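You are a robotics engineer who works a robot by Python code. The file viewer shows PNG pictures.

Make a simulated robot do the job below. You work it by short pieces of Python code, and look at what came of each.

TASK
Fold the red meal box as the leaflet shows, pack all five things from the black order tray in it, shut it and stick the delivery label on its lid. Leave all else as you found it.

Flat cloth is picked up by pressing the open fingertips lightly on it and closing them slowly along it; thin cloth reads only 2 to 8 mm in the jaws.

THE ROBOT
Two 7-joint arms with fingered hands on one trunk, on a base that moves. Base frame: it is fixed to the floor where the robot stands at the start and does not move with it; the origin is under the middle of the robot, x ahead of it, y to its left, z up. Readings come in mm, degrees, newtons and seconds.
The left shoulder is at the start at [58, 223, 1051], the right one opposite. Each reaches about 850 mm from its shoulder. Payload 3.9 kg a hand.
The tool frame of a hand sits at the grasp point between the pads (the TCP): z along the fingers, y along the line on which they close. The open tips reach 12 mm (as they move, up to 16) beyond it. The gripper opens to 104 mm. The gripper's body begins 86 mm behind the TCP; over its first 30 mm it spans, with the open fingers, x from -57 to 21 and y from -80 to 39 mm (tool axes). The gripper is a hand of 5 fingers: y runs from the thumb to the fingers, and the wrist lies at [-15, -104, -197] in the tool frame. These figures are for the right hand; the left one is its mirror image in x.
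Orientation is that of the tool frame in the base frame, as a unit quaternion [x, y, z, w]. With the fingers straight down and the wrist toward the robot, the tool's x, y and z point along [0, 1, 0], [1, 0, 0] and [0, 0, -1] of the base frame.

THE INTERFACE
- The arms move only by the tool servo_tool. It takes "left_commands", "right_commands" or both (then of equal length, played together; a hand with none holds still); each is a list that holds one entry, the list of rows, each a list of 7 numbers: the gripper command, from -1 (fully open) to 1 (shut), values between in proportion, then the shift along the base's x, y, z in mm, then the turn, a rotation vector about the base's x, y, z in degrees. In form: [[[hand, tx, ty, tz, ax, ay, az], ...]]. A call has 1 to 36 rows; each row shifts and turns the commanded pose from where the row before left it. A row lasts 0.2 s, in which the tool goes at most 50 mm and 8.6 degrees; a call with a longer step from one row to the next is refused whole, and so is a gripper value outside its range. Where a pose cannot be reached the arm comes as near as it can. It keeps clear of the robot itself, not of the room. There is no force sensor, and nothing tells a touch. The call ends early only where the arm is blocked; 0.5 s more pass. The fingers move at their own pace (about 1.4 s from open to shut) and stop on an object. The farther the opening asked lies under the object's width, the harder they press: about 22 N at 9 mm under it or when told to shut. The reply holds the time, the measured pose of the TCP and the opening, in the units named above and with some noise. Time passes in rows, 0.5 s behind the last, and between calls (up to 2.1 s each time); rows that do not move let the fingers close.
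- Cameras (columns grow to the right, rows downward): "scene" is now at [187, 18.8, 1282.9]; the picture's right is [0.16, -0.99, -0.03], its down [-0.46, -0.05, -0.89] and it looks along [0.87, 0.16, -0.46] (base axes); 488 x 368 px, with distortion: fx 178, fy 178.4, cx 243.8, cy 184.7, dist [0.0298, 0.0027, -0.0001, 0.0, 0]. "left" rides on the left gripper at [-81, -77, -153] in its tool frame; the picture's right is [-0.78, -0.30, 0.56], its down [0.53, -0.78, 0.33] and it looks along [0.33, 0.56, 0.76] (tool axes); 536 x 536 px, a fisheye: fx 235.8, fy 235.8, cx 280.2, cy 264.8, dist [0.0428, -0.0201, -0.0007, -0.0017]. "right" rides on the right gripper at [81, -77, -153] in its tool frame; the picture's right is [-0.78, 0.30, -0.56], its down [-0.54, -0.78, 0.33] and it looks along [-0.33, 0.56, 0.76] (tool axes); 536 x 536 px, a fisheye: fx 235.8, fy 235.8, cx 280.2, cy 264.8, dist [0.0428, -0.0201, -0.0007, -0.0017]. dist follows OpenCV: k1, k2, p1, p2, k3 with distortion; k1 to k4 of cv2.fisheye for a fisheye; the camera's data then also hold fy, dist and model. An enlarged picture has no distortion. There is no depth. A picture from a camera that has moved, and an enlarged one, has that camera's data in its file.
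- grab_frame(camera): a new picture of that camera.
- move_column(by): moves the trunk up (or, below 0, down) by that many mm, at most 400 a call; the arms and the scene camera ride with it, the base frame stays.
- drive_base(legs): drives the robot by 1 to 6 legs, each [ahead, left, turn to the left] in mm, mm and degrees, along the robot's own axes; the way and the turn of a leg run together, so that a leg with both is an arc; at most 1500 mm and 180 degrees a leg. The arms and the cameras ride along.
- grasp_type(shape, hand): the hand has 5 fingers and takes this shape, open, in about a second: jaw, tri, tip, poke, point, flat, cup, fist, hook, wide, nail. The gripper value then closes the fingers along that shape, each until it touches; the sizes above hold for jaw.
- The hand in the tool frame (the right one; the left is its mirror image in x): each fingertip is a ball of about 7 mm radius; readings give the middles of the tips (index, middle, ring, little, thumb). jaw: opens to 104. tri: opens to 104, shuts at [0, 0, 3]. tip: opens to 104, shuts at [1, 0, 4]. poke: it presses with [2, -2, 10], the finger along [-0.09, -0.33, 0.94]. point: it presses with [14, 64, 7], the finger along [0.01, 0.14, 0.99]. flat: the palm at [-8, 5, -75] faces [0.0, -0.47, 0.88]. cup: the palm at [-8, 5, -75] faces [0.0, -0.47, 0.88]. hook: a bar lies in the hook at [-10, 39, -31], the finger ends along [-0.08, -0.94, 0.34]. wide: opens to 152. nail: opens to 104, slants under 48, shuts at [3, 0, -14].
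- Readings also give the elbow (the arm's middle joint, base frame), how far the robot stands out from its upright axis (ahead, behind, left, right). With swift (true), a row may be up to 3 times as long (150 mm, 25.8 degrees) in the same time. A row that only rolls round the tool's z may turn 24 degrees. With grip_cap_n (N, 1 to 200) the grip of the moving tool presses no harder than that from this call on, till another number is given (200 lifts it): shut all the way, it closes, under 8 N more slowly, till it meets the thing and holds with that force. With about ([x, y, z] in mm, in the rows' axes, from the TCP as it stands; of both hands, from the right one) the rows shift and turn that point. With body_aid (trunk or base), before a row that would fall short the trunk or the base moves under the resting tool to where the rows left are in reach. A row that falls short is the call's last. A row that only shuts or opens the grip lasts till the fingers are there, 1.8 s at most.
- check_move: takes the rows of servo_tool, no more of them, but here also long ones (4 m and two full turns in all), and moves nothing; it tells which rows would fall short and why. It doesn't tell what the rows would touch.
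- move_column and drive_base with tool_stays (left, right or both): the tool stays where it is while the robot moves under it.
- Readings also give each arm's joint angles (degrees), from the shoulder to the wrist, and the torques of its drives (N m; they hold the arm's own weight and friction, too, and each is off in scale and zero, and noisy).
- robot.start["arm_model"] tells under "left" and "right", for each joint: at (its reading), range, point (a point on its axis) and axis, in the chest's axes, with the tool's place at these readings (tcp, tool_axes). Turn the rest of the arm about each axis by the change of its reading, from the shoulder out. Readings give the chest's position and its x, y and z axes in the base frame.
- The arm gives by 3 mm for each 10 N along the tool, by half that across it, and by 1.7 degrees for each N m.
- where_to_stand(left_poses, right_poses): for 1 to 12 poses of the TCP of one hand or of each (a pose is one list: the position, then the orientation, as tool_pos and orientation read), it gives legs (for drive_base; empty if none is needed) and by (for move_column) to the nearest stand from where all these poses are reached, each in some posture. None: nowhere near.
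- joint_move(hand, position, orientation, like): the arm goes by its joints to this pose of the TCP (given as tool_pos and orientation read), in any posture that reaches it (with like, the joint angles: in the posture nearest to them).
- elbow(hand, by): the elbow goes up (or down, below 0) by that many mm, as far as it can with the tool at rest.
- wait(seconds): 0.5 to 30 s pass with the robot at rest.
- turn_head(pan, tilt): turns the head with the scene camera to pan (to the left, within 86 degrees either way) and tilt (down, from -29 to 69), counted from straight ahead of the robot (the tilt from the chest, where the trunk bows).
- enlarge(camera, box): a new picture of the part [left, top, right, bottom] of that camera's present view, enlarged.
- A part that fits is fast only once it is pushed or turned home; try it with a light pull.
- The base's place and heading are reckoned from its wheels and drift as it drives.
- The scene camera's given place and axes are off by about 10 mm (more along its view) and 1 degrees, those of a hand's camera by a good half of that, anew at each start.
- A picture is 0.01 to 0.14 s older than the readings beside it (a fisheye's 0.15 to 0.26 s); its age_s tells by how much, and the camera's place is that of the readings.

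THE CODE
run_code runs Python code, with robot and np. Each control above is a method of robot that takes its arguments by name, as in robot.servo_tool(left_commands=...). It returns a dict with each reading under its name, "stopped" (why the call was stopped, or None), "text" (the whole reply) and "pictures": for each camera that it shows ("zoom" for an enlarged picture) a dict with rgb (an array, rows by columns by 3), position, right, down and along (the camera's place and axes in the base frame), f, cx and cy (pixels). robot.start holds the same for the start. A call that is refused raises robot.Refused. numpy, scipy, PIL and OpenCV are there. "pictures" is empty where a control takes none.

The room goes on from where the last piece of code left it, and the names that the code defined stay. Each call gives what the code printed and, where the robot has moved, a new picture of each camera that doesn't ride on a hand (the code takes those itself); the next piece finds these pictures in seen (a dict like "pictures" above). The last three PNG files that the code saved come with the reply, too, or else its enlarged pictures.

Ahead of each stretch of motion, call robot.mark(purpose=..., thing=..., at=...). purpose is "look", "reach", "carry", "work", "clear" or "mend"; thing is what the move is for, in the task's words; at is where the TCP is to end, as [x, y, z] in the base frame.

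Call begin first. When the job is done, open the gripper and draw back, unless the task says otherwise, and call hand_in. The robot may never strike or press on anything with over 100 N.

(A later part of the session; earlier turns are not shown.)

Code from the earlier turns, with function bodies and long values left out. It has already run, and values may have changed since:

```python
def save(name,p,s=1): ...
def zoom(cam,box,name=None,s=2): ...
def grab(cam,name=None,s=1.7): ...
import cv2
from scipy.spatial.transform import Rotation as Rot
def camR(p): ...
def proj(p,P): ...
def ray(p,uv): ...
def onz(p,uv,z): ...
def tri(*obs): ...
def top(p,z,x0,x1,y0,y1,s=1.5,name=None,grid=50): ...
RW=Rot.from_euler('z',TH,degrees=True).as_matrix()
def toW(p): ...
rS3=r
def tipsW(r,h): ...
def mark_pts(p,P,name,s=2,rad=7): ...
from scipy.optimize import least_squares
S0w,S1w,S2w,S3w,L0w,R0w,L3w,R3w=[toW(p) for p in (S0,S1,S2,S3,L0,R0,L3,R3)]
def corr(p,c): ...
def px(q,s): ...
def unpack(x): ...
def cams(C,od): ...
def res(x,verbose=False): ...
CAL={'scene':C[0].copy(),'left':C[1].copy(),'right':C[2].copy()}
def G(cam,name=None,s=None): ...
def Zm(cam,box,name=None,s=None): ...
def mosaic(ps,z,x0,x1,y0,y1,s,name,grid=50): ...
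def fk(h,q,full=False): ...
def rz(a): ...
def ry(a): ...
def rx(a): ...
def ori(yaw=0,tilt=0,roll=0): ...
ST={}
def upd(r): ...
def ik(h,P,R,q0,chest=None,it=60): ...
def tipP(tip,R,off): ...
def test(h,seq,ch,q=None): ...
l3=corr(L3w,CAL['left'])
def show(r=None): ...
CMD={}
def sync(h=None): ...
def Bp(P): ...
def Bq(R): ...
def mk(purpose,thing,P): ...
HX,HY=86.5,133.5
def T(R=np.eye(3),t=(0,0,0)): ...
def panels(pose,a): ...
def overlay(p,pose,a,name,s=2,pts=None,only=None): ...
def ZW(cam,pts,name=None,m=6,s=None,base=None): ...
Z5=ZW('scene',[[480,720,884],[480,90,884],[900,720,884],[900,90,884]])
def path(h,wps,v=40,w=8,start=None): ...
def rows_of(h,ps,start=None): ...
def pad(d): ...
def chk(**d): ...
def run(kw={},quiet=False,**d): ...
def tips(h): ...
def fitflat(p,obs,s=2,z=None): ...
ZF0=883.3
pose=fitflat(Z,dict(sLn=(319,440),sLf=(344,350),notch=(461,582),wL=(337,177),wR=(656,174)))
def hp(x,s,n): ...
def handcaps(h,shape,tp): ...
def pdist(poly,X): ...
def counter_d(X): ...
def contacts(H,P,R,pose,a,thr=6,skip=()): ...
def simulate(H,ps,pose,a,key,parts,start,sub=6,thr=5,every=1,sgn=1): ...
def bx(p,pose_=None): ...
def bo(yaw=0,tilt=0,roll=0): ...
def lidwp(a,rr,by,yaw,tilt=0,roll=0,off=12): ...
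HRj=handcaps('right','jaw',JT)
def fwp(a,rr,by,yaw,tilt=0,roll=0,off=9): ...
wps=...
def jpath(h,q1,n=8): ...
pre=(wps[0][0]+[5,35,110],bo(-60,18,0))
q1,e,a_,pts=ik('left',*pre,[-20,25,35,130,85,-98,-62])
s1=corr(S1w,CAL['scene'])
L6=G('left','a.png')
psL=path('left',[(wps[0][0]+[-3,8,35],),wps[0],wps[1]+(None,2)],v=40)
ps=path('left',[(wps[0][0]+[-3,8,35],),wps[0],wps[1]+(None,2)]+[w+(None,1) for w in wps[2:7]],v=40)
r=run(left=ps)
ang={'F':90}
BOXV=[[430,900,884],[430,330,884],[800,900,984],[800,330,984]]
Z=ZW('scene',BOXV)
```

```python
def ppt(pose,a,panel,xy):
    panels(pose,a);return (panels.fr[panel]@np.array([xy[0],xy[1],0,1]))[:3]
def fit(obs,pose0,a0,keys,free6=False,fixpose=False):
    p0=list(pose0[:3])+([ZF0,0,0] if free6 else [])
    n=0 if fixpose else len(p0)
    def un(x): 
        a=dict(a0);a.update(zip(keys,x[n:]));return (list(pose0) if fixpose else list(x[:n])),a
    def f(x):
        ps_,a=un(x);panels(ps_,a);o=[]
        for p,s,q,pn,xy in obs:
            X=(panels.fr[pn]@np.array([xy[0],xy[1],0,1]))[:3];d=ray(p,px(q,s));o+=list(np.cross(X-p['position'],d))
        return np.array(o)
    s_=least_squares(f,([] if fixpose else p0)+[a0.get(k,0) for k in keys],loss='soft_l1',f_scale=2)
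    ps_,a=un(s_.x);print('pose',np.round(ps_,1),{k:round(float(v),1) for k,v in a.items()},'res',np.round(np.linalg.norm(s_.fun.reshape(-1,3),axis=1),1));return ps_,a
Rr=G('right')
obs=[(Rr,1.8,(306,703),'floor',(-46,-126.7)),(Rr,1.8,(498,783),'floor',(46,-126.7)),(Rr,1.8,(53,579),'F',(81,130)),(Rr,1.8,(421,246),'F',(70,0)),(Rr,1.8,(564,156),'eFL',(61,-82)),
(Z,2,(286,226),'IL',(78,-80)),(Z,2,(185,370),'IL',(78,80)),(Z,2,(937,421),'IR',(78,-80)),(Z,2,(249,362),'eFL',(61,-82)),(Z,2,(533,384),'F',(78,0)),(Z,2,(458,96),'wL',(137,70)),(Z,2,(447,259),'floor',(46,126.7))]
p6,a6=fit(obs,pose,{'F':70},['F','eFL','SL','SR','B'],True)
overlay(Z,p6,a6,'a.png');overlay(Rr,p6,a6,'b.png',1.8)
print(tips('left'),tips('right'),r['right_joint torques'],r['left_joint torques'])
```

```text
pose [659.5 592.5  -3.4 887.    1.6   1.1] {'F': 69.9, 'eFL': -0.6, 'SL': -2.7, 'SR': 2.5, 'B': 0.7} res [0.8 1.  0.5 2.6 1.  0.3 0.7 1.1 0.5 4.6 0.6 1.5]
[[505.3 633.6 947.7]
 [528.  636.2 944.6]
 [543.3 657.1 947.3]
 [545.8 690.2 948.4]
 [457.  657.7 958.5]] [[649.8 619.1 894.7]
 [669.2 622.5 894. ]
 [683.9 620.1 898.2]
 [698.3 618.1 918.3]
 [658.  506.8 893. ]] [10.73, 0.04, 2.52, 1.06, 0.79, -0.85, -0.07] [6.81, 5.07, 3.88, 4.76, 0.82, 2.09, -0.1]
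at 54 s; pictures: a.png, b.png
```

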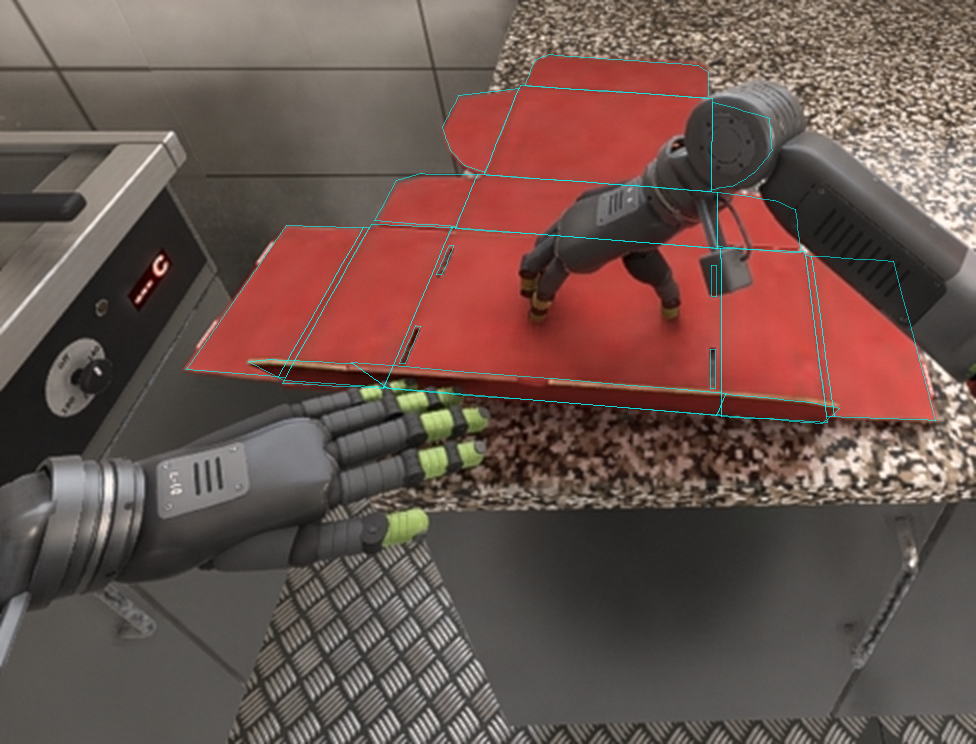

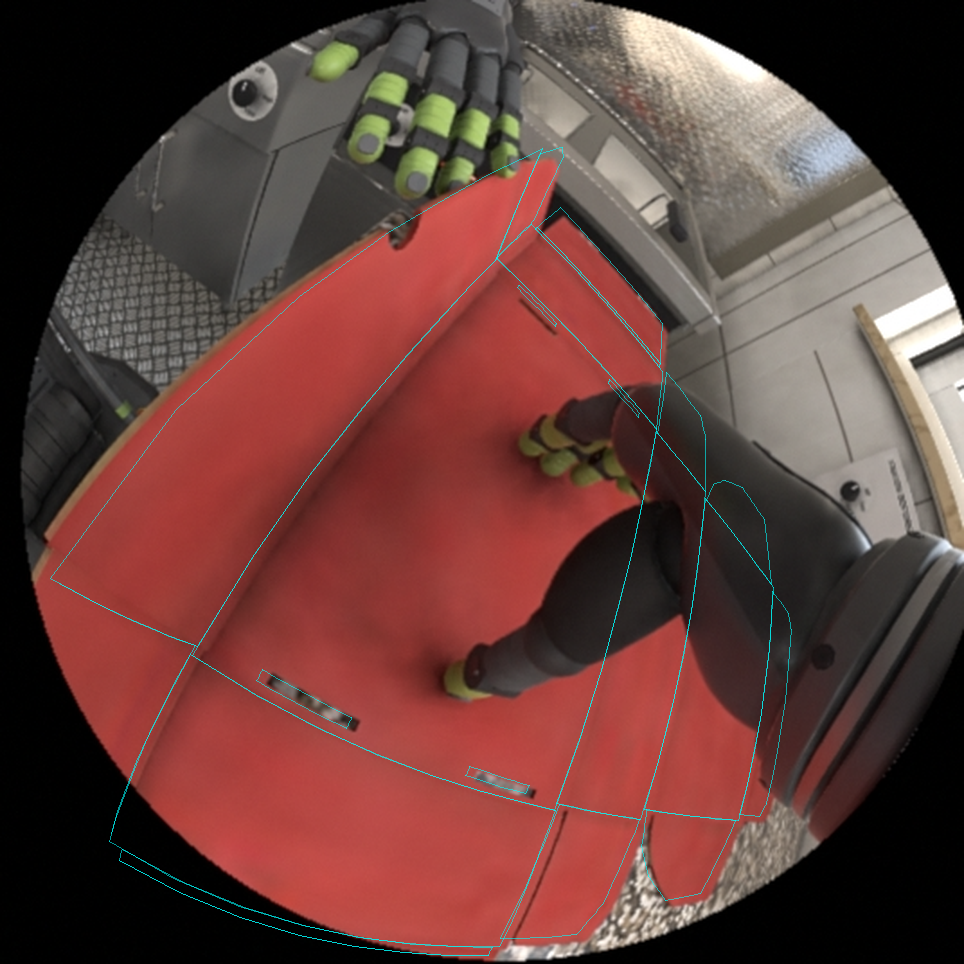

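```python
print(r['text'])
print(np.round(ST['chest'][0],1),np.round(np.degrees(Rot.from_matrix(ST['chest'][1]).as_rotvec()),2).tolist())
t=robot.check_move(right_commands=[[[-1,0,0,0,0,0,0]]])['text'];print(t);print((RW@tips('right').T).T)
print('cmd tips',(RW@(CMD['right'][0]+np.array(r['right_fingertips'])@CMD['right'][1].T).T).T)
Z=ZW('scene',tips('right'),'a.png',m=12);Zm('right',[220,210,340,410],'b.png');
```

```text
time_s: 51.0
left_tool_pos: [306.3, 797.2, 898.9]
left_orientation: [0.918, 0.375, 0.045, 0.118]
left_opening: 0.1
left_shape: flat
left_fingertips: [[-11.7, 97.8, -25.0], [8.9, 106.6, -19.7], [33.0, 98.1, -24.8], [52.7, 72.6, -32.7], [-39.8, 55.8, -46.9]]
left_joint angles: [-9.7, 24.5, 17.1, 136.9, 70.4, -88.2, -36.9]
left_joint torques: [6.81, 5.07, 3.88, 4.76, 0.82, 2.09, -0.1]
left_elbow: [-36.4, 887.5, 897.2]
right_tool_pos: [523.2, 687.7, 895.9]
right_orientation: [-0.108, 0.994, 0.011, 0.027]
right_opening: 90.8
right_shape: jaw
right_fingertips: [[6.8, 57.5, 1.7], [-12.5, 60.8, 3.6], [-27.5, 58.4, 0.2], [-42.9, 56.7, -19.1], [-1.0, -54.8, 2.1]]
right_joint angles: [57.0, 11.7, -53.0, 80.1, 71.2, -76.1, -40.3]
right_joint torques: [10.73, 0.04, 2.52, 1.06, 0.79, -0.85, -0.07]
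right_elbow: [403.7, 331.5, 1014.0]
left joints allow a turn about the tool's z of: [210.0, -20.0]
trunk travel left (down, up): [-303.0, 88.0]
robot x, y, heading: [57.1, 534.5, 11.9]
stands out: [544.0, 366.0, 434.0, 350.0]
chest position: [38.3, 532.5, 1189.0]
chest axes: [[0.9772, 0.2103, -0.0294], [-0.2104, 0.9776, -0.0011], [0.0285, 0.0073, 0.9996]]
head pan, tilt: [0.1, 34.9]
[ 150.   512.4 1189. ] [-0.06, 1.68, -0.05]
every row is in reach
right fingertips at the last pose, as now bent (base frame): [[505.0, 739.0, 887.0], [521.0, 743.0, 886.0], [538.0, 748.0, 891.0], [552.0, 749.0, 911.0], [536.0, 624.0, 888.0]]
[[504.3 742.4 894.7]
 [522.5 749.8 894. ]
 [537.5 750.6 898.2]
 [551.9 751.7 918.3]
 [536.1 634.5 893. ]]
cmd tips [[504.  738.5 888.2]
 [522.2 745.9 887.4]
 [537.2 746.8 891.5]
 [551.6 748.  911.6]
 [535.9 630.6 887.3]]
at 54 s; pictures: scene, a.png, b.png
```

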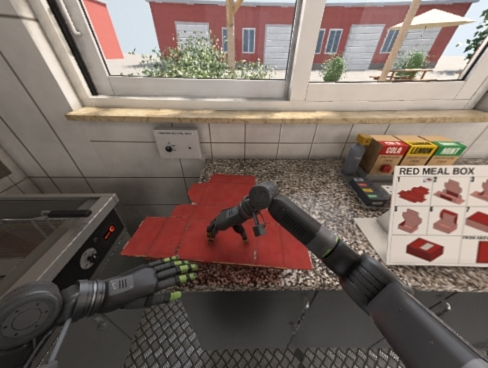

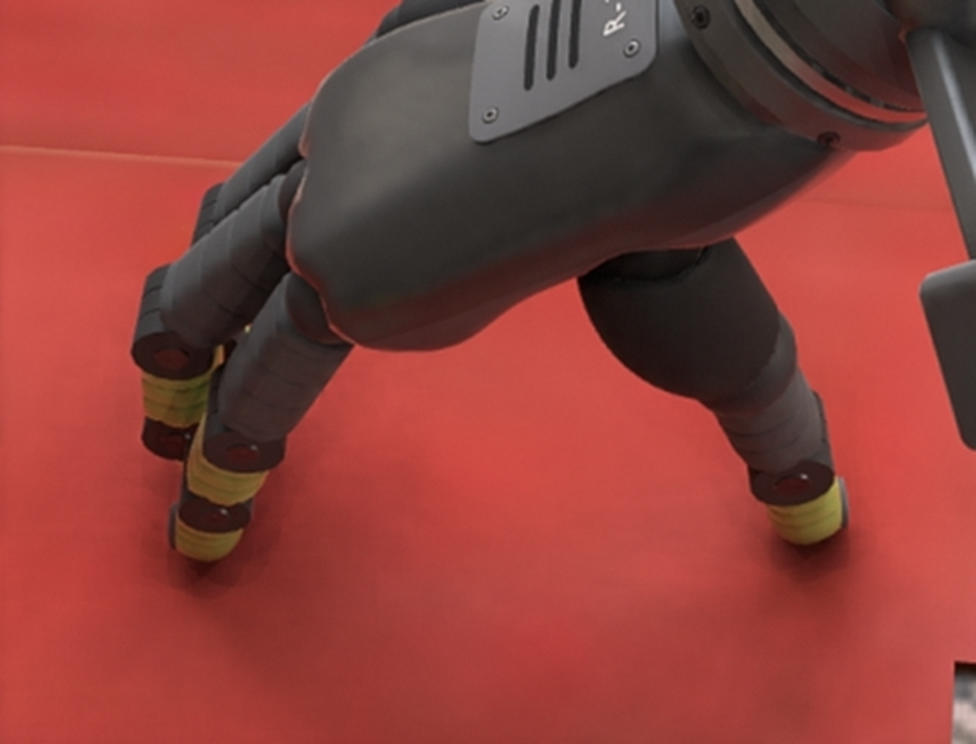

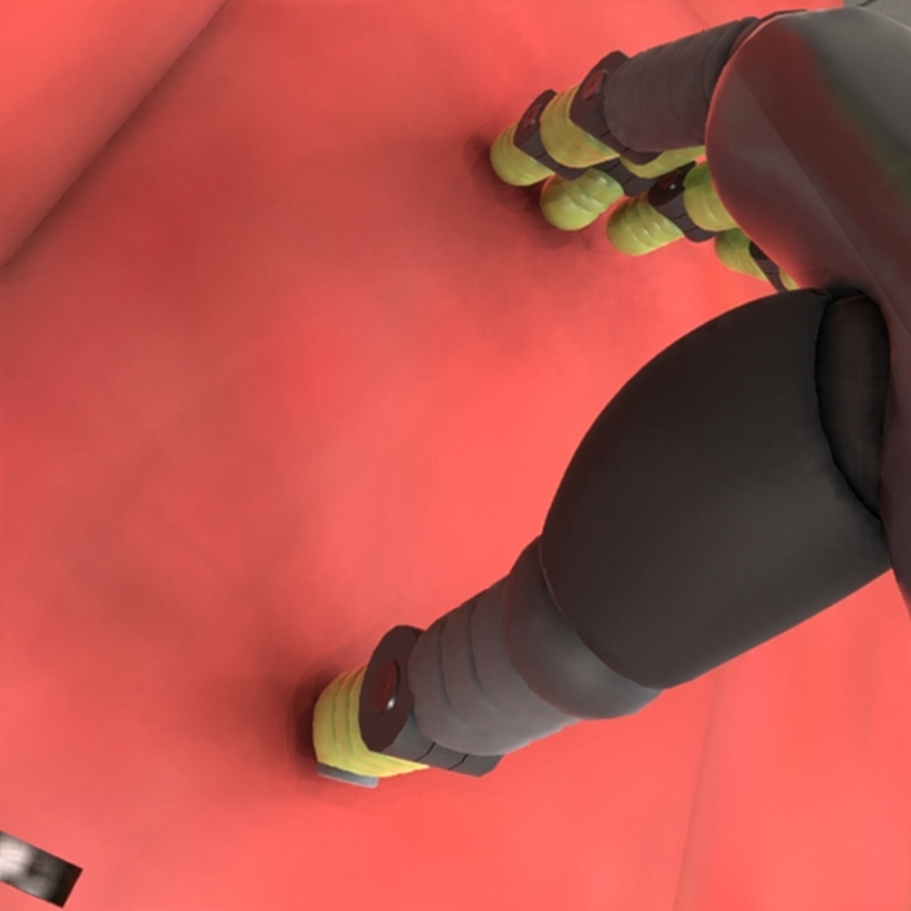

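```python
def shift(pa,pb,reg,z=881,s=2):
    A=np.array(top(pa,z,*reg,s,None,0).convert('L'),np.float32);B=np.array(top(pb,z,*reg,s,None,0).convert('L'),np.float32)
    (dx,dy),q=cv2.phaseCorrelate(A-A.mean(),B-B.mean(),cv2.createHanningWindow(A.shape[::-1],cv2.CV_32F));return np.round([-dy/s,-dx/s,q],2).tolist()
Znow=ZW('scene',[[480,880,884],[480,250,884],[1000,880,884],[1000,250,884]])
print(shift(Z5,Znow,(1080,1200,400,700)),shift(Z5,Znow,(850,1050,100,200)))
overlay(Znow,p6,a6,'a.png')
def gravtau(h,q,cR,th):
    p,Ro,pts,axs=fk(h,q,True);g=cR.T@np.array([0,0,9.81e-3])
    ms=[(th[0],(pts[1]+pts[3])/2,3),(th[1],pts[3],3),(th[2],(pts[3]+pts[5])/2,5),(th[3],pts[5],5),(th[4],p+Ro@np.array([15*(1 if h=='left' else -1),-50,-125]),7)]
    return np.array([sum(m*np.dot(axs[i],np.cross(c-pts[i],g)) for m,c,n in ms if i<n) for i in range(7)])
smp=[('left',rS3['left_joint angles'],rS3['left_joint torques'],ry(9.7)),('right',rS3['right_joint angles'],rS3['right_joint torques'],ry(9.7)),('left',r['left_joint angles'],r['left_joint torques'],ry(1.7))]
A=np.vstack([np.array([gravtau(h,q,c,np.eye(5)[k]) for k in range(5)]).T for h,q,t,c in smp]);b=np.concatenate([t for h,q,t,c in smp])
from scipy.optimize import nnls
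GM=nnls(A,b)[0];print(GM,np.round(b-A@GM,1))
def force(h,q=None,tau=None,off=(0,0,0)):
    q=q or ST['r'][h+'_joint angles'];tau=tau or ST['r'][h+'_joint torques'];cR=ST['chest'][1]
    p,Ro,pts,axs=fk(h,q,True);J=np.cross(axs,p+Ro@np.array(off)-pts)/1000;d=np.array(tau)-gravtau(h,q,cR,GM)
    f=np.linalg.lstsq(J,d,rcond=None)[0];return np.round(cR@f,1),np.round(d-J@f,1)
print('exerted',force('right'),force('left'))
print(force('right',[42,46,-45,110,68,-61,-48],[11.69,5.9,6.66,2.35,0.46,0.74,-0.12]))
print(force('right',[47,24,-55,106,49,-66,-32],[13.34,0.76,5.74,2.71,0.38,0.91,-0.1]))
print(force('right',[46,30,-52,106,57,-63,-40],[11.15,2.11,4.79,2.05,0.57,0.8,-0.07]))
print(force('right',[51,16,-58,96,58,-63,-46],[9.47,-0.42,2.31,0.57,0.61,-0.31,-0.06]))
```

```text
[-2.98, 0.23, 0.33] [-3.02, 0.2, 0.13]
[0.  0.8 2.  0.  1.7] [-0.1 -0.6 -0.5  0.3 -0.   0.1 -0.1  0.   0.5 -0.8 -0.6  0.2 -0.  -0.1
  1.4  0.6  0.8 -1.1  0.   1.2 -0.1]
exerted (array([ -0.6,  -1. , -14.2]), array([ 0.3, -0.1,  0.1, -1. ,  1.1, -0.2,  0. ])) (array([ 5.4,  0.7, -0.7]), array([ 0. ,  0.5, -0.1, -0.4,  0.8,  0.3,  0.1]))
(array([-0.8, -4.7, -3.6]), array([ 0.1,  0.4, -0.3, -0.1,  0.7,  0.9, -0.1]))
(array([ 3.3, -0.9, -5.7]), array([ 0.6,  0.3, -0.6, -0.2,  0.9,  0.5, -0. ]))
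(array([ 2.3, -0.9, -9. ]), array([ 0.2,  0.4, -0.3, -0.2,  0.9,  0.8, -0. ]))
(array([  3.5,   2.9, -16.1]), array([ 0.5,  0. , -0.3, -0.4,  0.9, -0. , -0.1]))
at 54 s; pictures: a.png
```

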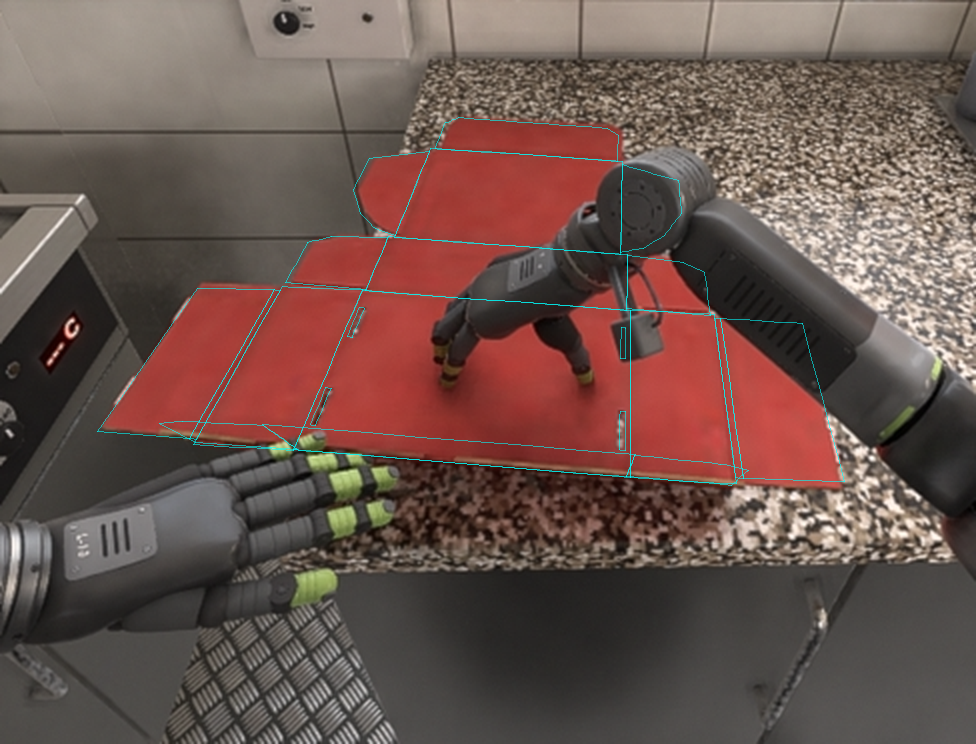

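```python
Rr=G('right');Z=ZW('scene',[[480,800,900],[480,560,900],[620,800,960],[620,560,960]],'a.png')
Zr=Zm('right',[160,20,360,220],'b.png');Ll=G('left','c.png')
```

```text
at 54 s; pictures: a.png, b.png, c.png
```

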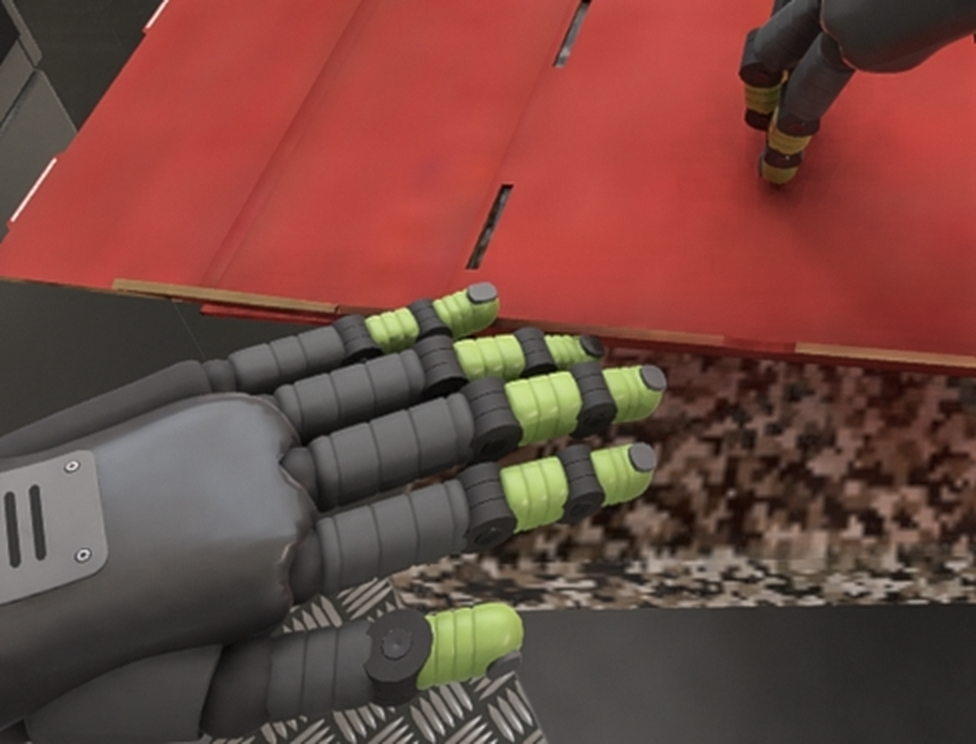

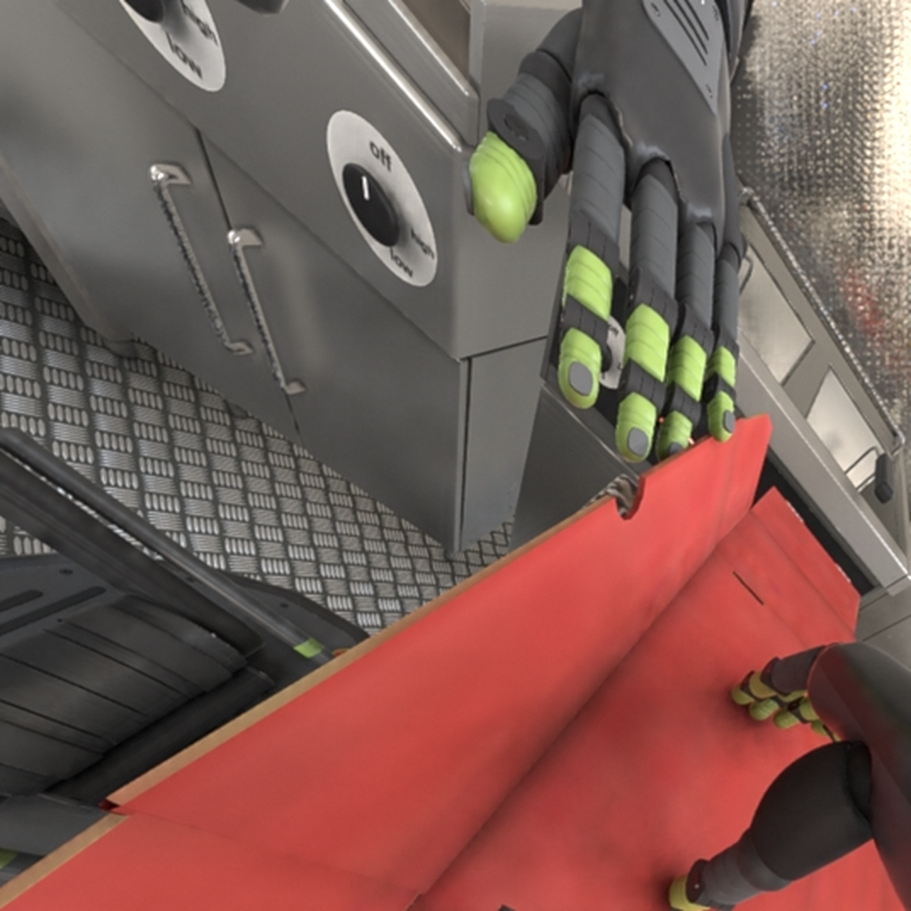

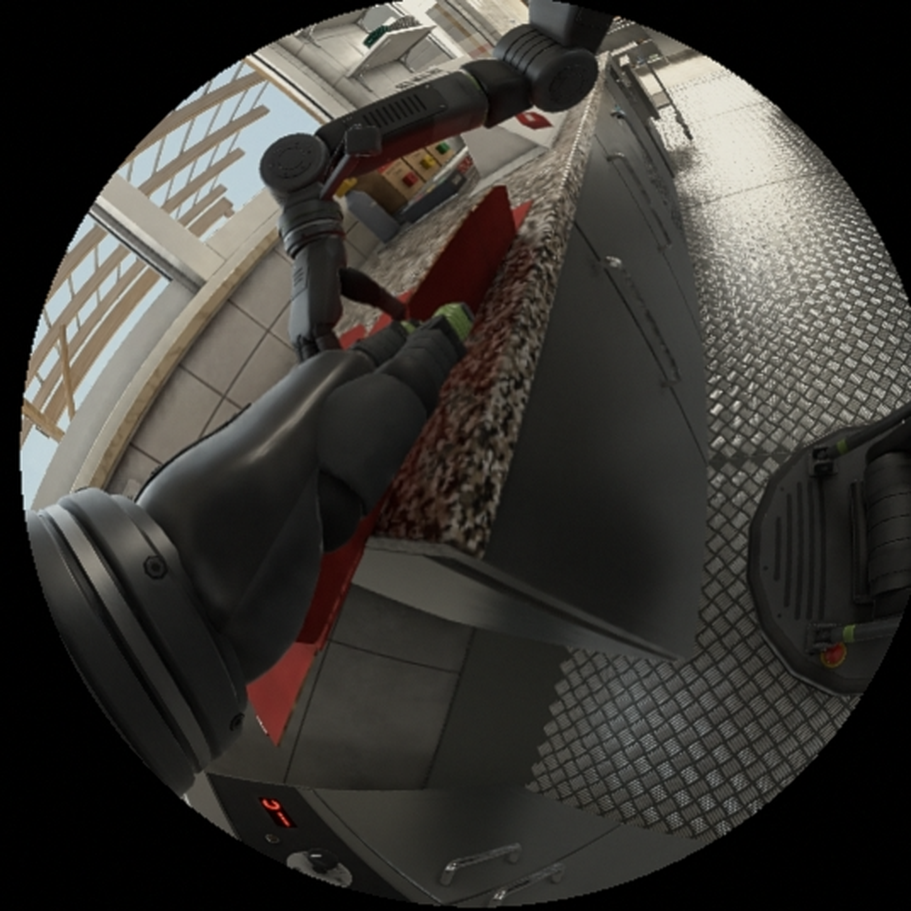

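```python
obs=[(Z,2,(489,226),'floor',(-46,126.7)),(Zr,1.7,(748,587),'floor',(-46,126.7)),(Zr,1.7,(107,799),'F',(81,130)),(Zr,1.7,(628,518),'F',(70,0)),(Znow,2,(622,430),'floor',(-46,-126.7)),(Znow,2,(358,320),'floor',(46,126.7)),(Znow,2,(99,428),'IL',(78,80)),(Znow,2,(841,488),'IR',(78,-80)),(Z,2,(115,283),'eFL',(61,-82)),(Znow,2,(369,156),'wL',(137,70))]
p6,a6=fit(obs,p6,{'F':60},['F'],True)
pose=p6[:3];ang={'F':a6['F']};ZF0=884.5
FT=np.array(r['left_fingertips']);HL=handcaps('left','flat',FT);MID=FT[1]
def fwp(a,rr,by,yaw,tilt=0,roll=0,off=9):
    c,s=np.cos(np.radians(a)),np.sin(np.radians(a));R=bo(yaw,tilt,roll)
    return (tipP(bx([-HX-rr*c-off*s,by,rr*s-off*c]),R,MID),R)
wps=[fwp(52,64,35,-48,20,0,20),fwp(62,56,28,-40,22,0,14),fwp(78,55,22,-36,22,0,11),fwp(95,55,20,-34,20,0,9),fwp(110,55,20,-32,16,0,8),fwp(123,55,20,-32,10,0,7),fwp(135,55,20,-32,5,0,7)]
ps=path('left',wps);simulate(HL,ps,pose,{'F':45},'F',['F','eFL'],(wps[0][0],wps[0][1]),thr=8)
test('left',[(str(i),w[0],w[1]) for i,w in enumerate(wps)],ST['chest']);chk(left=ps)
print(contacts(HRj,*ST['right'],pose,{'F':135},12))
```

```text
pose [662.1 593.3  -3.9 884.9   0.7  -0.8] {'F': 66.1} res [0.2 2.5 1.8 0.9 1.  1.2 1.  1.2 0.7 2.4]
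0 [458. 706. 868.] F 51 [('F', 'ring', 0.4), ('F', 'lit', 3.7)]
1 [463. 696. 868.] F 58 [('F', 'ring', 0.6), ('F', 'lit', 6.2)]
2 [467. 687. 869.] F 65 [('F', 'ring', 0.6)]
3 [479. 674. 878.] F 82 [('F', 'ring', 0.5), ('F', 'mid', 6.9)]
4 [494. 670. 885.] F 100 [('F', 'ring', 0.4), ('F', 'mid', 5.4)]
5 [505. 668. 891.] F 114 [('F', 'ring', 0.2), ('F', 'mid', 3.4)]
6 [514. 670. 897.] F 126 [('F', 'ring', 0.2), ('F', 'mid', 2.1)]
7 [521. 671. 899.] F 137 [('F', 'ring', 0.2), ('F', 'mid', 0.6)]
0          [-20.  17.  19. 137.  67. -79. -45.] 0.1 0.0 elb [ 93. 834. 890.] wr [ 368.  845. 1017.] 272
1          [-21.  10.  16. 140.  58. -74. -41.] 0.0 0.0 elb [ 80. 798. 885.] wr [ 354.  816. 1013.] 255
2          [-19.   7.  12. 142.  50. -74. -36.] 0.0 0.0 elb [ 91. 780. 878.] wr [ 358.  795. 1022.] 245
3          [-14.   7.  10. 142.  43. -78. -31.] 0.0 0.0 elb [118. 776. 870.] wr [ 372.  783. 1035.] 245
4          [ -9.   7.   6. 142.  37. -85. -25.] 0.0 0.0 elb [149. 775. 865.] wr [ 388.  771. 1051.] 245
5          [ -1.   8.   3. 140.  33. -94. -20.] 0.0 0.0 elb [193. 782. 864.] wr [ 411.  762. 1073.] 253
6          [   5.    9.    0.  138.   31. -101.  -16.] 0.0 0.0 elb [226. 787. 867.] wr [ 432.  754. 1087.] 265
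every row is in reach
left fingertips at the last pose, as now bent (base frame): [[448.0, 717.0, 932.0], [467.0, 733.0, 929.0], [463.0, 758.0, 927.0], [457.0, 787.0, 943.0], [399.0, 708.0, 951.0]]
[('floor', 'thumb', -0.9), ('floor', 'idx', 1.0), ('floor', 'mid', 1.5), ('F', 'idx', 3.0), ('counter', 'thumb', 3.6), ('counter', 'idx', 5.5), ('floor', 'ring', 5.7), ('counter', 'mid', 6.0), ('F', 'thumb', 10.0), ('counter', 'ring', 10.2)]
at 54 s; pictures: scene
```

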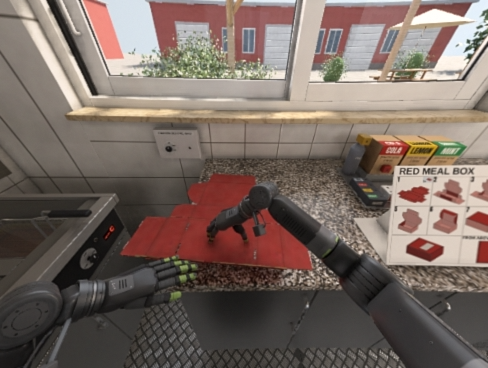

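```python
mk('work','red meal box',wps[6][0])
ps=path('left',wps)
psR=path('right',[(CMD['right'][0]+[0,0,-2],)])
r=run(left=ps,right=psR);print(force('left'),force('right'),r['left_fingertips'])
R1=G('right');Z1=ZW('scene',BOXV);overlay(R1,pose,{'F':135},'a.png',1.8)
mk('clear','red meal box',wps[2][0])
r=run(left=path('left',[wps[4],wps[3],fwp(75,58,25,-38,20,0,16)]));print(force('left'),force('right'))
R2=G('right');Z2=ZW('scene',BOXV);overlay(R2,pose,{'F':90},'b.png',1.8);overlay(Z2,pose,{'F':90},'c.png')
```

```text
left t=56.2 P=[520.7 670.9 901.4] open=0.1 flat q=[4, 14, -2, 139, 34, -97, -11] elb=[223. 814. 872.] dP=[-0.4  0.2  2. ] dR=[ 0.  -0.5  0.2]
right t=56.2 P=[658.3 560.3 892.3] open=99.4 jaw q=[56, 12, -53, 80, 71, -75, -41] elb=[ 460.  239. 1010.] dP=[2.6 2.5 4.5] dR=[ 0.9 -0.1 -0.3]
(array([ 5.6, -0.4, -4.8]), array([ 0.3,  0.3, -0.1, -0.2,  0.5, -0.2,  0.1])) (array([  0. ,  -0.8, -11.6]), array([ 0.8, -0.2, -0.6, -1. ,  0.9, -0.4, -0. ])) [[-12.1, 96.0, -23.8], [10.3, 106.1, -18.8], [32.0, 99.5, -25.6], [55.0, 76.1, -35.2], [-39.8, 55.8, -46.9]]
left t=57.6 P=[471.8 683.  881.5] open=0.1 flat q=[-20, 17, 11, 143, 52, -71, -30] elb=[ 93. 836. 893.] dP=[0.3 1.2 0.1] dR=[-0.1 -0.3  0.2]
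right t=57.6 P=[656.4 560.2 892.1] open=100.9 jaw q=[56, 12, -53, 80, 71, -76, -41] elb=[ 462.  235. 1012.] dP=[0.7 2.4 4.3] dR=[ 0.9 -0.1 -0.3]
(array([ 2.6, -1.4, -5.3]), array([-0.1, -0.2,  0.2, -0.1,  0.3,  0.1,  0.1])) (array([  0.1,  -1.7, -11.7]), array([ 0.5, -0.1, -0.4, -0.8,  0.9, -0.2, -0.1]))
at 58 s; pictures: scene, a.png, b.png, c.png
```

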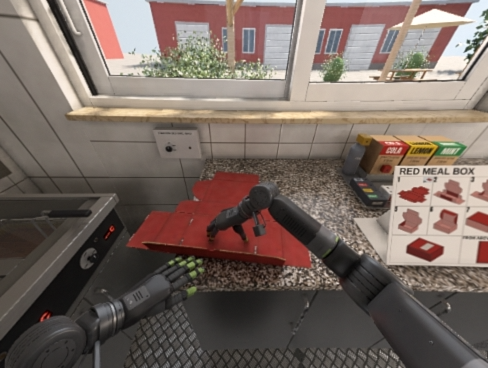

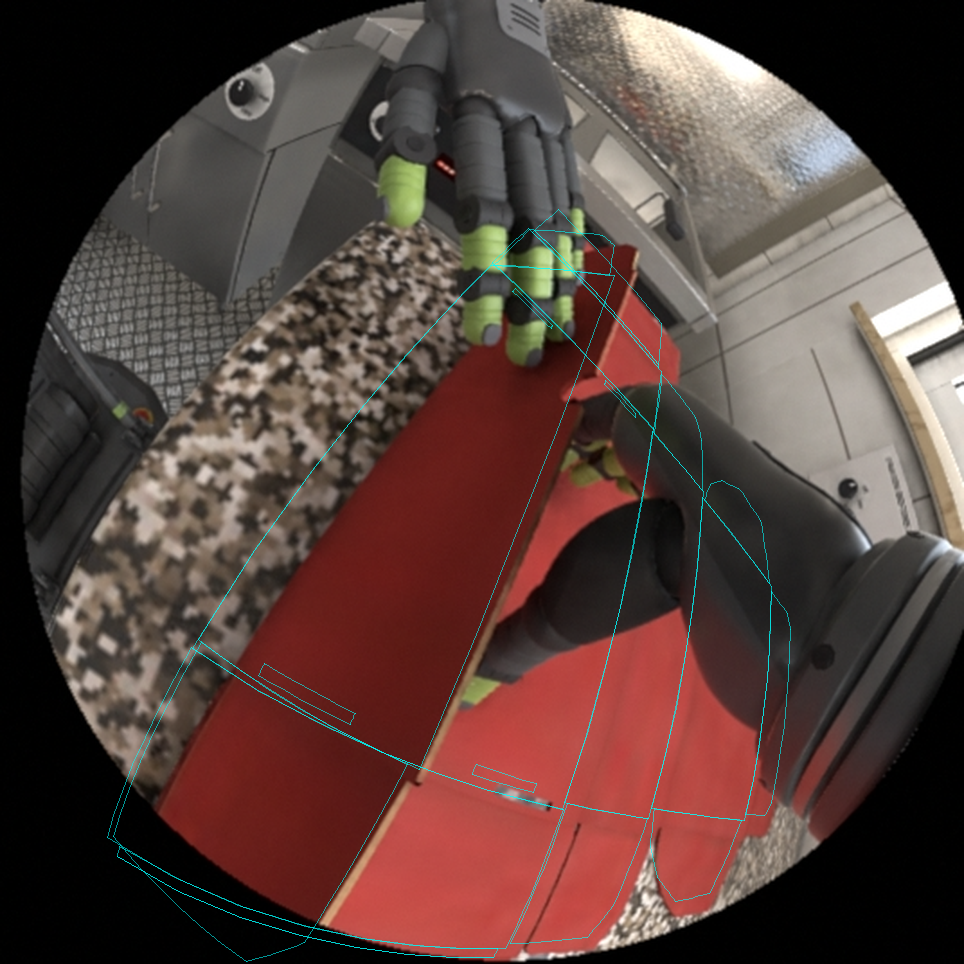

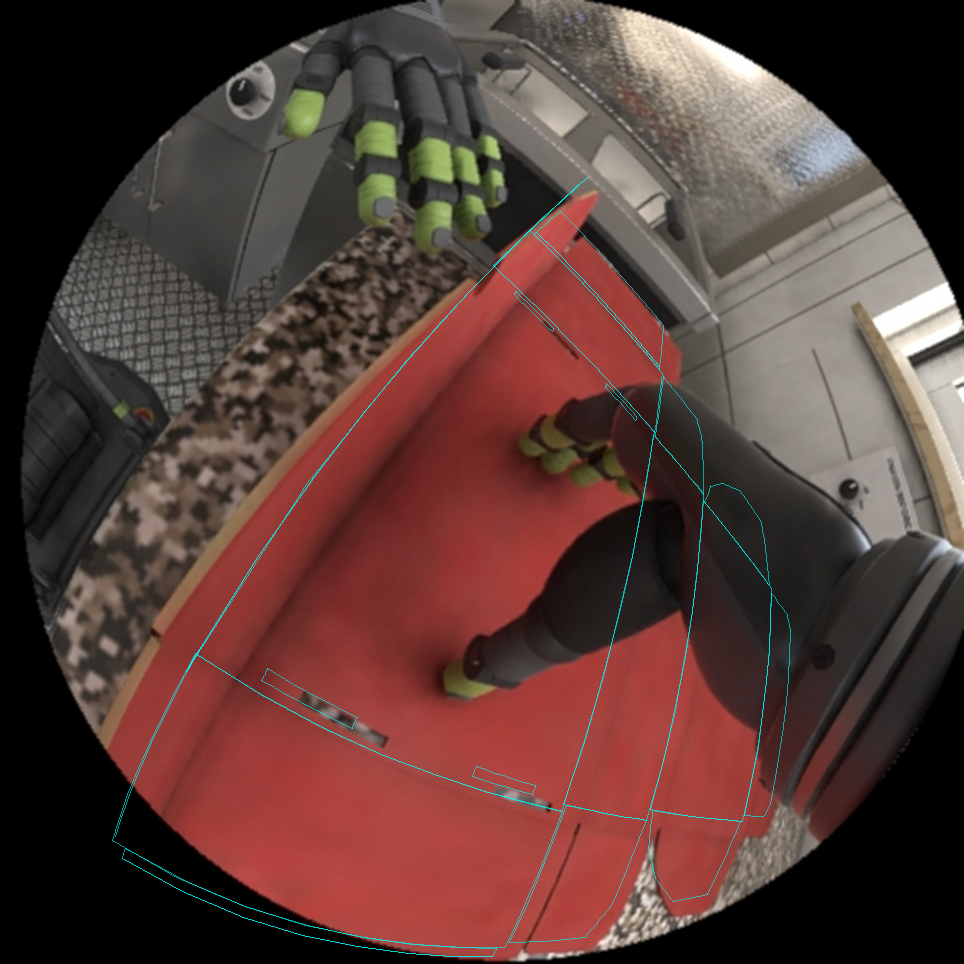

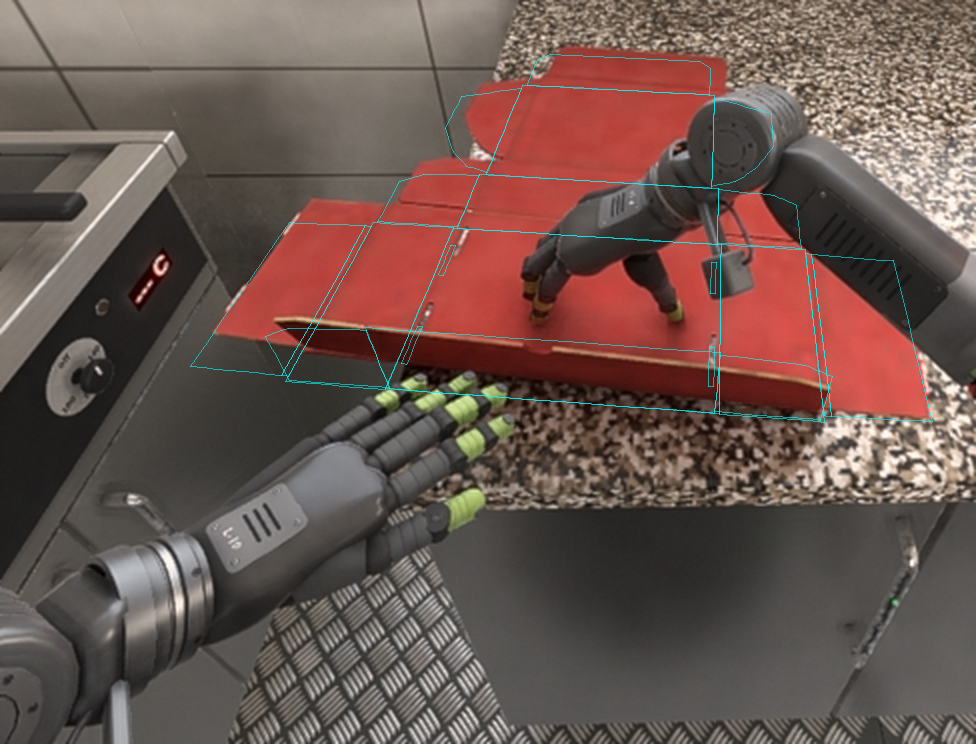

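```python
obs=[(R2,1.8,(344,718),'floor',(-46,-126.7)),(R2,1.8,(524,799),'floor',(46,-126.7)),(R2,1.8,(160,633),'F',(81,130)),(R2,1.8,(598,193),'eFL',(61,-82)),(Z2,2,(460,241),'floor',(46,126.7)),(Z2,2,(312,199),'IL',(78,-80)),(Z2,2,(214,334),'IL',(78,80)),(Z2,2,(929,416),'IR',(78,-80)),(Z2,2,(277,320),'eFL',(61,-82)),(Z2,2,(538,347),'F',(79,0)),(Z2,2,(483,84),'wL',(137,70))]
p7,a7=fit(obs,p6,{'F':80},['F'],True)
obs=[(R1,1.8,(421,782),'F',(81,130)),(R1,1.8,(566,397),'F',(70,0))]
fit(obs,p7,{'F':125},['F'],True,True)
overlay(Z2,p7,a7,'a.png');overlay(G('right'),p7,a7,'b.png',1.8)
print(tips('right'))
```

```text
pose [680.5 588.8  -6.6 884.8   0.   -0.2] {'F': 76.2} res [1.1 0.7 0.6 4.7 1.  0.2 2.2 0.6 2.1 2.3 1.4]
pose [680.5 588.8  -6.6 884.8   0.   -0.2] {'F': 119.9} res [1.4 0.8]
[[649.7 617.8 891.4]
 [667.1 618.8 890.1]
 [683.9 618.6 894.8]
 [698.2 616.4 914.9]
 [656.3 500.3 888.9]]
at 58 s; pictures: a.png, b.png
```

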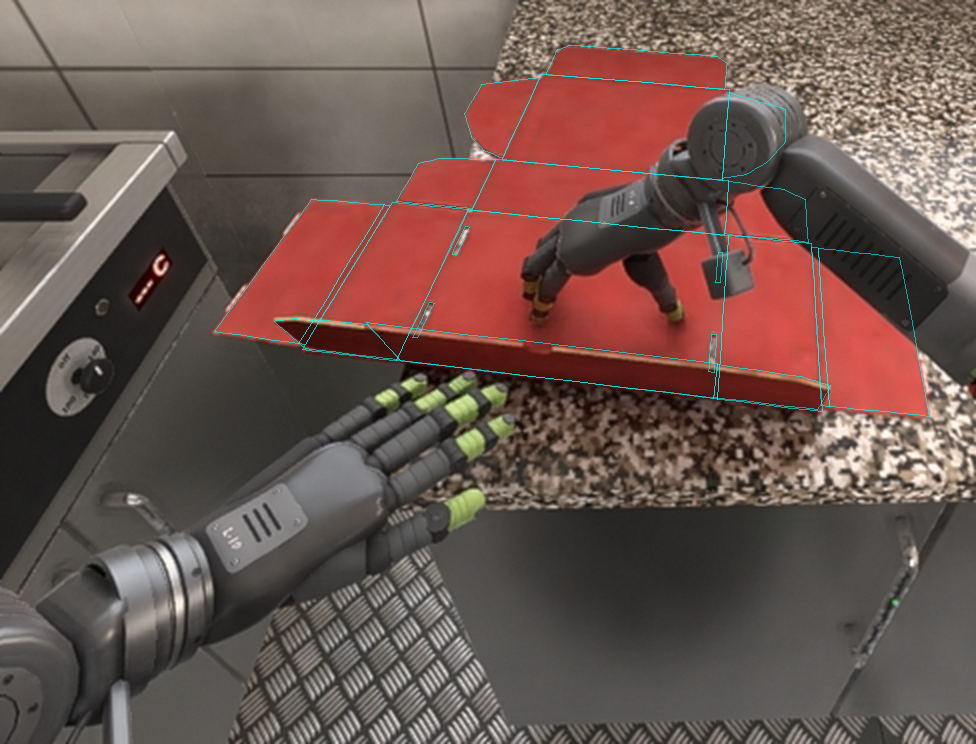

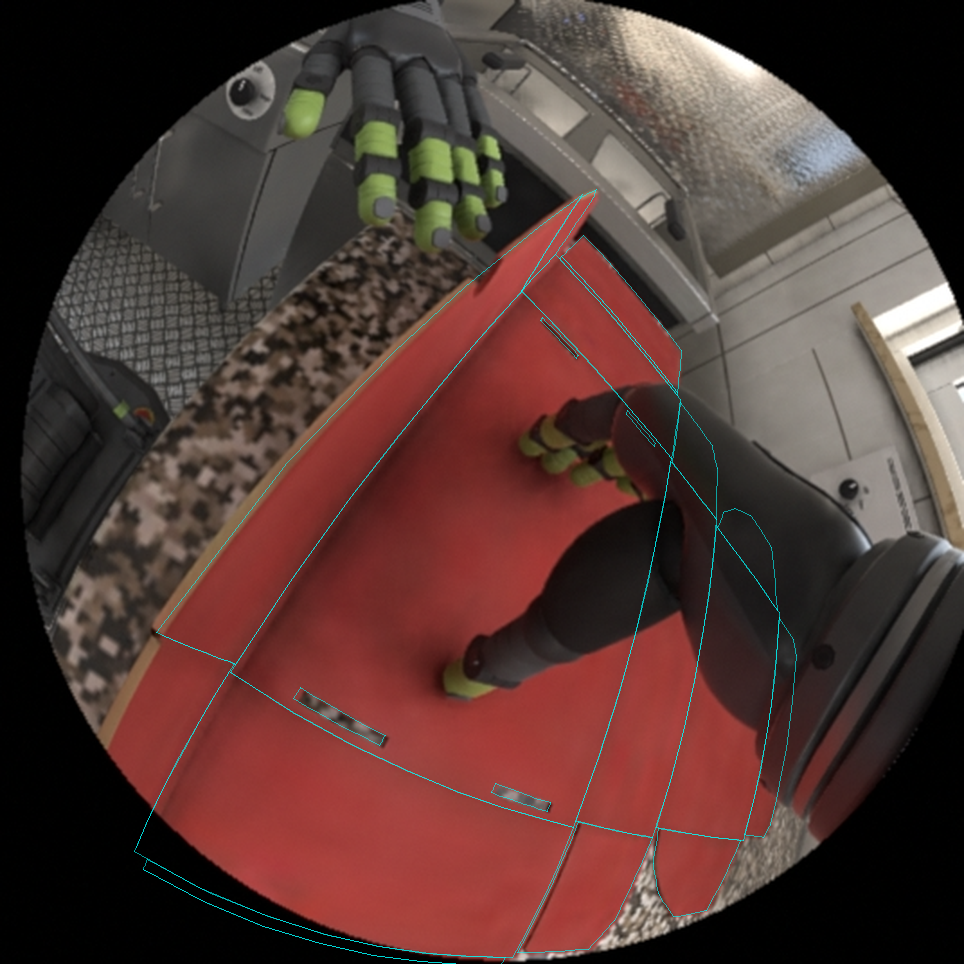

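```python
pose=p7[:3];ang={'F':76};ZF0=884.5
HP=bx([14,-12,0]);HP[2]=884.5;HR=bo(92,0.5,-3)
psR=path('right',[(CMD['right'][0]+[2,0,10],),(HP+[0,0,13],HR),(HP+[0,0,6],),(HP,)],v=30)
wps=[fwp(72,58,22,-34,20,0,14),fwp(92,56,15,-30,19,0,9),fwp(108,56,12,-28,15,0,8),fwp(121,56,12,-28,9,0,7),fwp(132,56,12,-28,3,0,7),fwp(141,56,12,-28,-2,0,7)]
ps=path('left',[wps[0]+(None,len(psR))]+wps[1:])
simulate(HL,ps[len(psR)-1:],pose,{'F':76},'F',['F','eFL'],(wps[0][0],wps[0][1]),thr=8)
print(contacts(HRj,HP+[0,0,7],HR,pose,{'F':142},12))
mk('work','red meal box',wps[-1][0])
if chk(left=ps,right=psR):
    r=run(left=ps,right=psR);print(force('left'),force('right'),r['left_fingertips'],r['right_fingertips'])
    R1=G('right');Z1=ZW('scene',BOXV);overlay(R1,pose,{'F':137},'a.png',1.8);overlay(Z1,pose,{'F':137},'b.png')
```

```text
0 [489. 678. 880.] F 76 [('F', 'ring', 4.3)]
1 [508. 664. 887.] F 95 [('F', 'ring', 0.4), ('F', 'mid', 3.8)]
2 [520. 658. 894.] F 110 [('F', 'ring', 0.5), ('F', 'mid', 2.2)]
3 [530. 659. 900.] F 123 [('F', 'ring', 0.2), ('F', 'mid', 0.9)]
4 [536. 660. 906.] F 133 [('F', 'mid', 0.4), ('F', 'ring', 1.0)]
5 [542. 660. 909.] F 142 [('F', 'mid', 0.5), ('F', 'ring', 2.3)]
[('floor', 'thumb', -4.9), ('floor', 'idx', -3.8), ('floor', 'mid', -3.3), ('counter', 'thumb', -0.4), ('floor', 'ring', 0.7), ('counter', 'idx', 0.7), ('counter', 'mid', 1.2), ('counter', 'ring', 5.2)]
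every row is in reach
left fingertips at the last pose, as now bent (base frame): [[474.0, 712.0, 930.0], [492.0, 729.0, 926.0], [493.0, 753.0, 929.0], [482.0, 781.0, 943.0], [428.0, 701.0, 954.0]]
right fingertips at the last pose, as now bent (base frame): [[542.0, 766.0, 882.0], [559.0, 769.0, 881.0], [576.0, 771.0, 886.0], [590.0, 771.0, 906.0], [564.0, 650.0, 882.0]]
left t=60.1 P=[541.4 660.8 911.9] open=0.1 flat q=[16, 16, -10, 133, 32, -105, -3] elb=[290. 822. 886.] dP=[-0.2  1.   2.7] dR=[-0.2 -1.  -0. ]
right t=60.1 P=[693.6 577.2 891.6] open=97.4 jaw q=[59, 7, -52, 70, 69, -72, -41] elb=[ 473.  262. 1022.] dP=[0.6 1.9 7.1] dR=[ 1.2 -0.7 -0.1]
(array([ 7.6,  0. , -7.5]), array([ 0.4,  0.4, -0.3, -0.3,  0.6, -0.2,  0.2])) (array([  2.5,  -0.5, -14.9]), array([ 0.2, -0.1,  0. , -0.7,  0.8, -0.1,  0. ])) [[-12.1, 96.0, -23.8], [8.5, 105.3, -17.5], [32.2, 97.5, -24.5], [55.0, 76.1, -35.2], [-39.8, 55.8, -46.9]] [[6.8, 57.5, 1.7], [-11.3, 59.4, 4.4], [-27.5, 58.4, 0.2], [-42.9, 56.7, -19.1], [-0.8, -63.0, -0.7]]
at 60 s; pictures: scene, a.png, b.png
```

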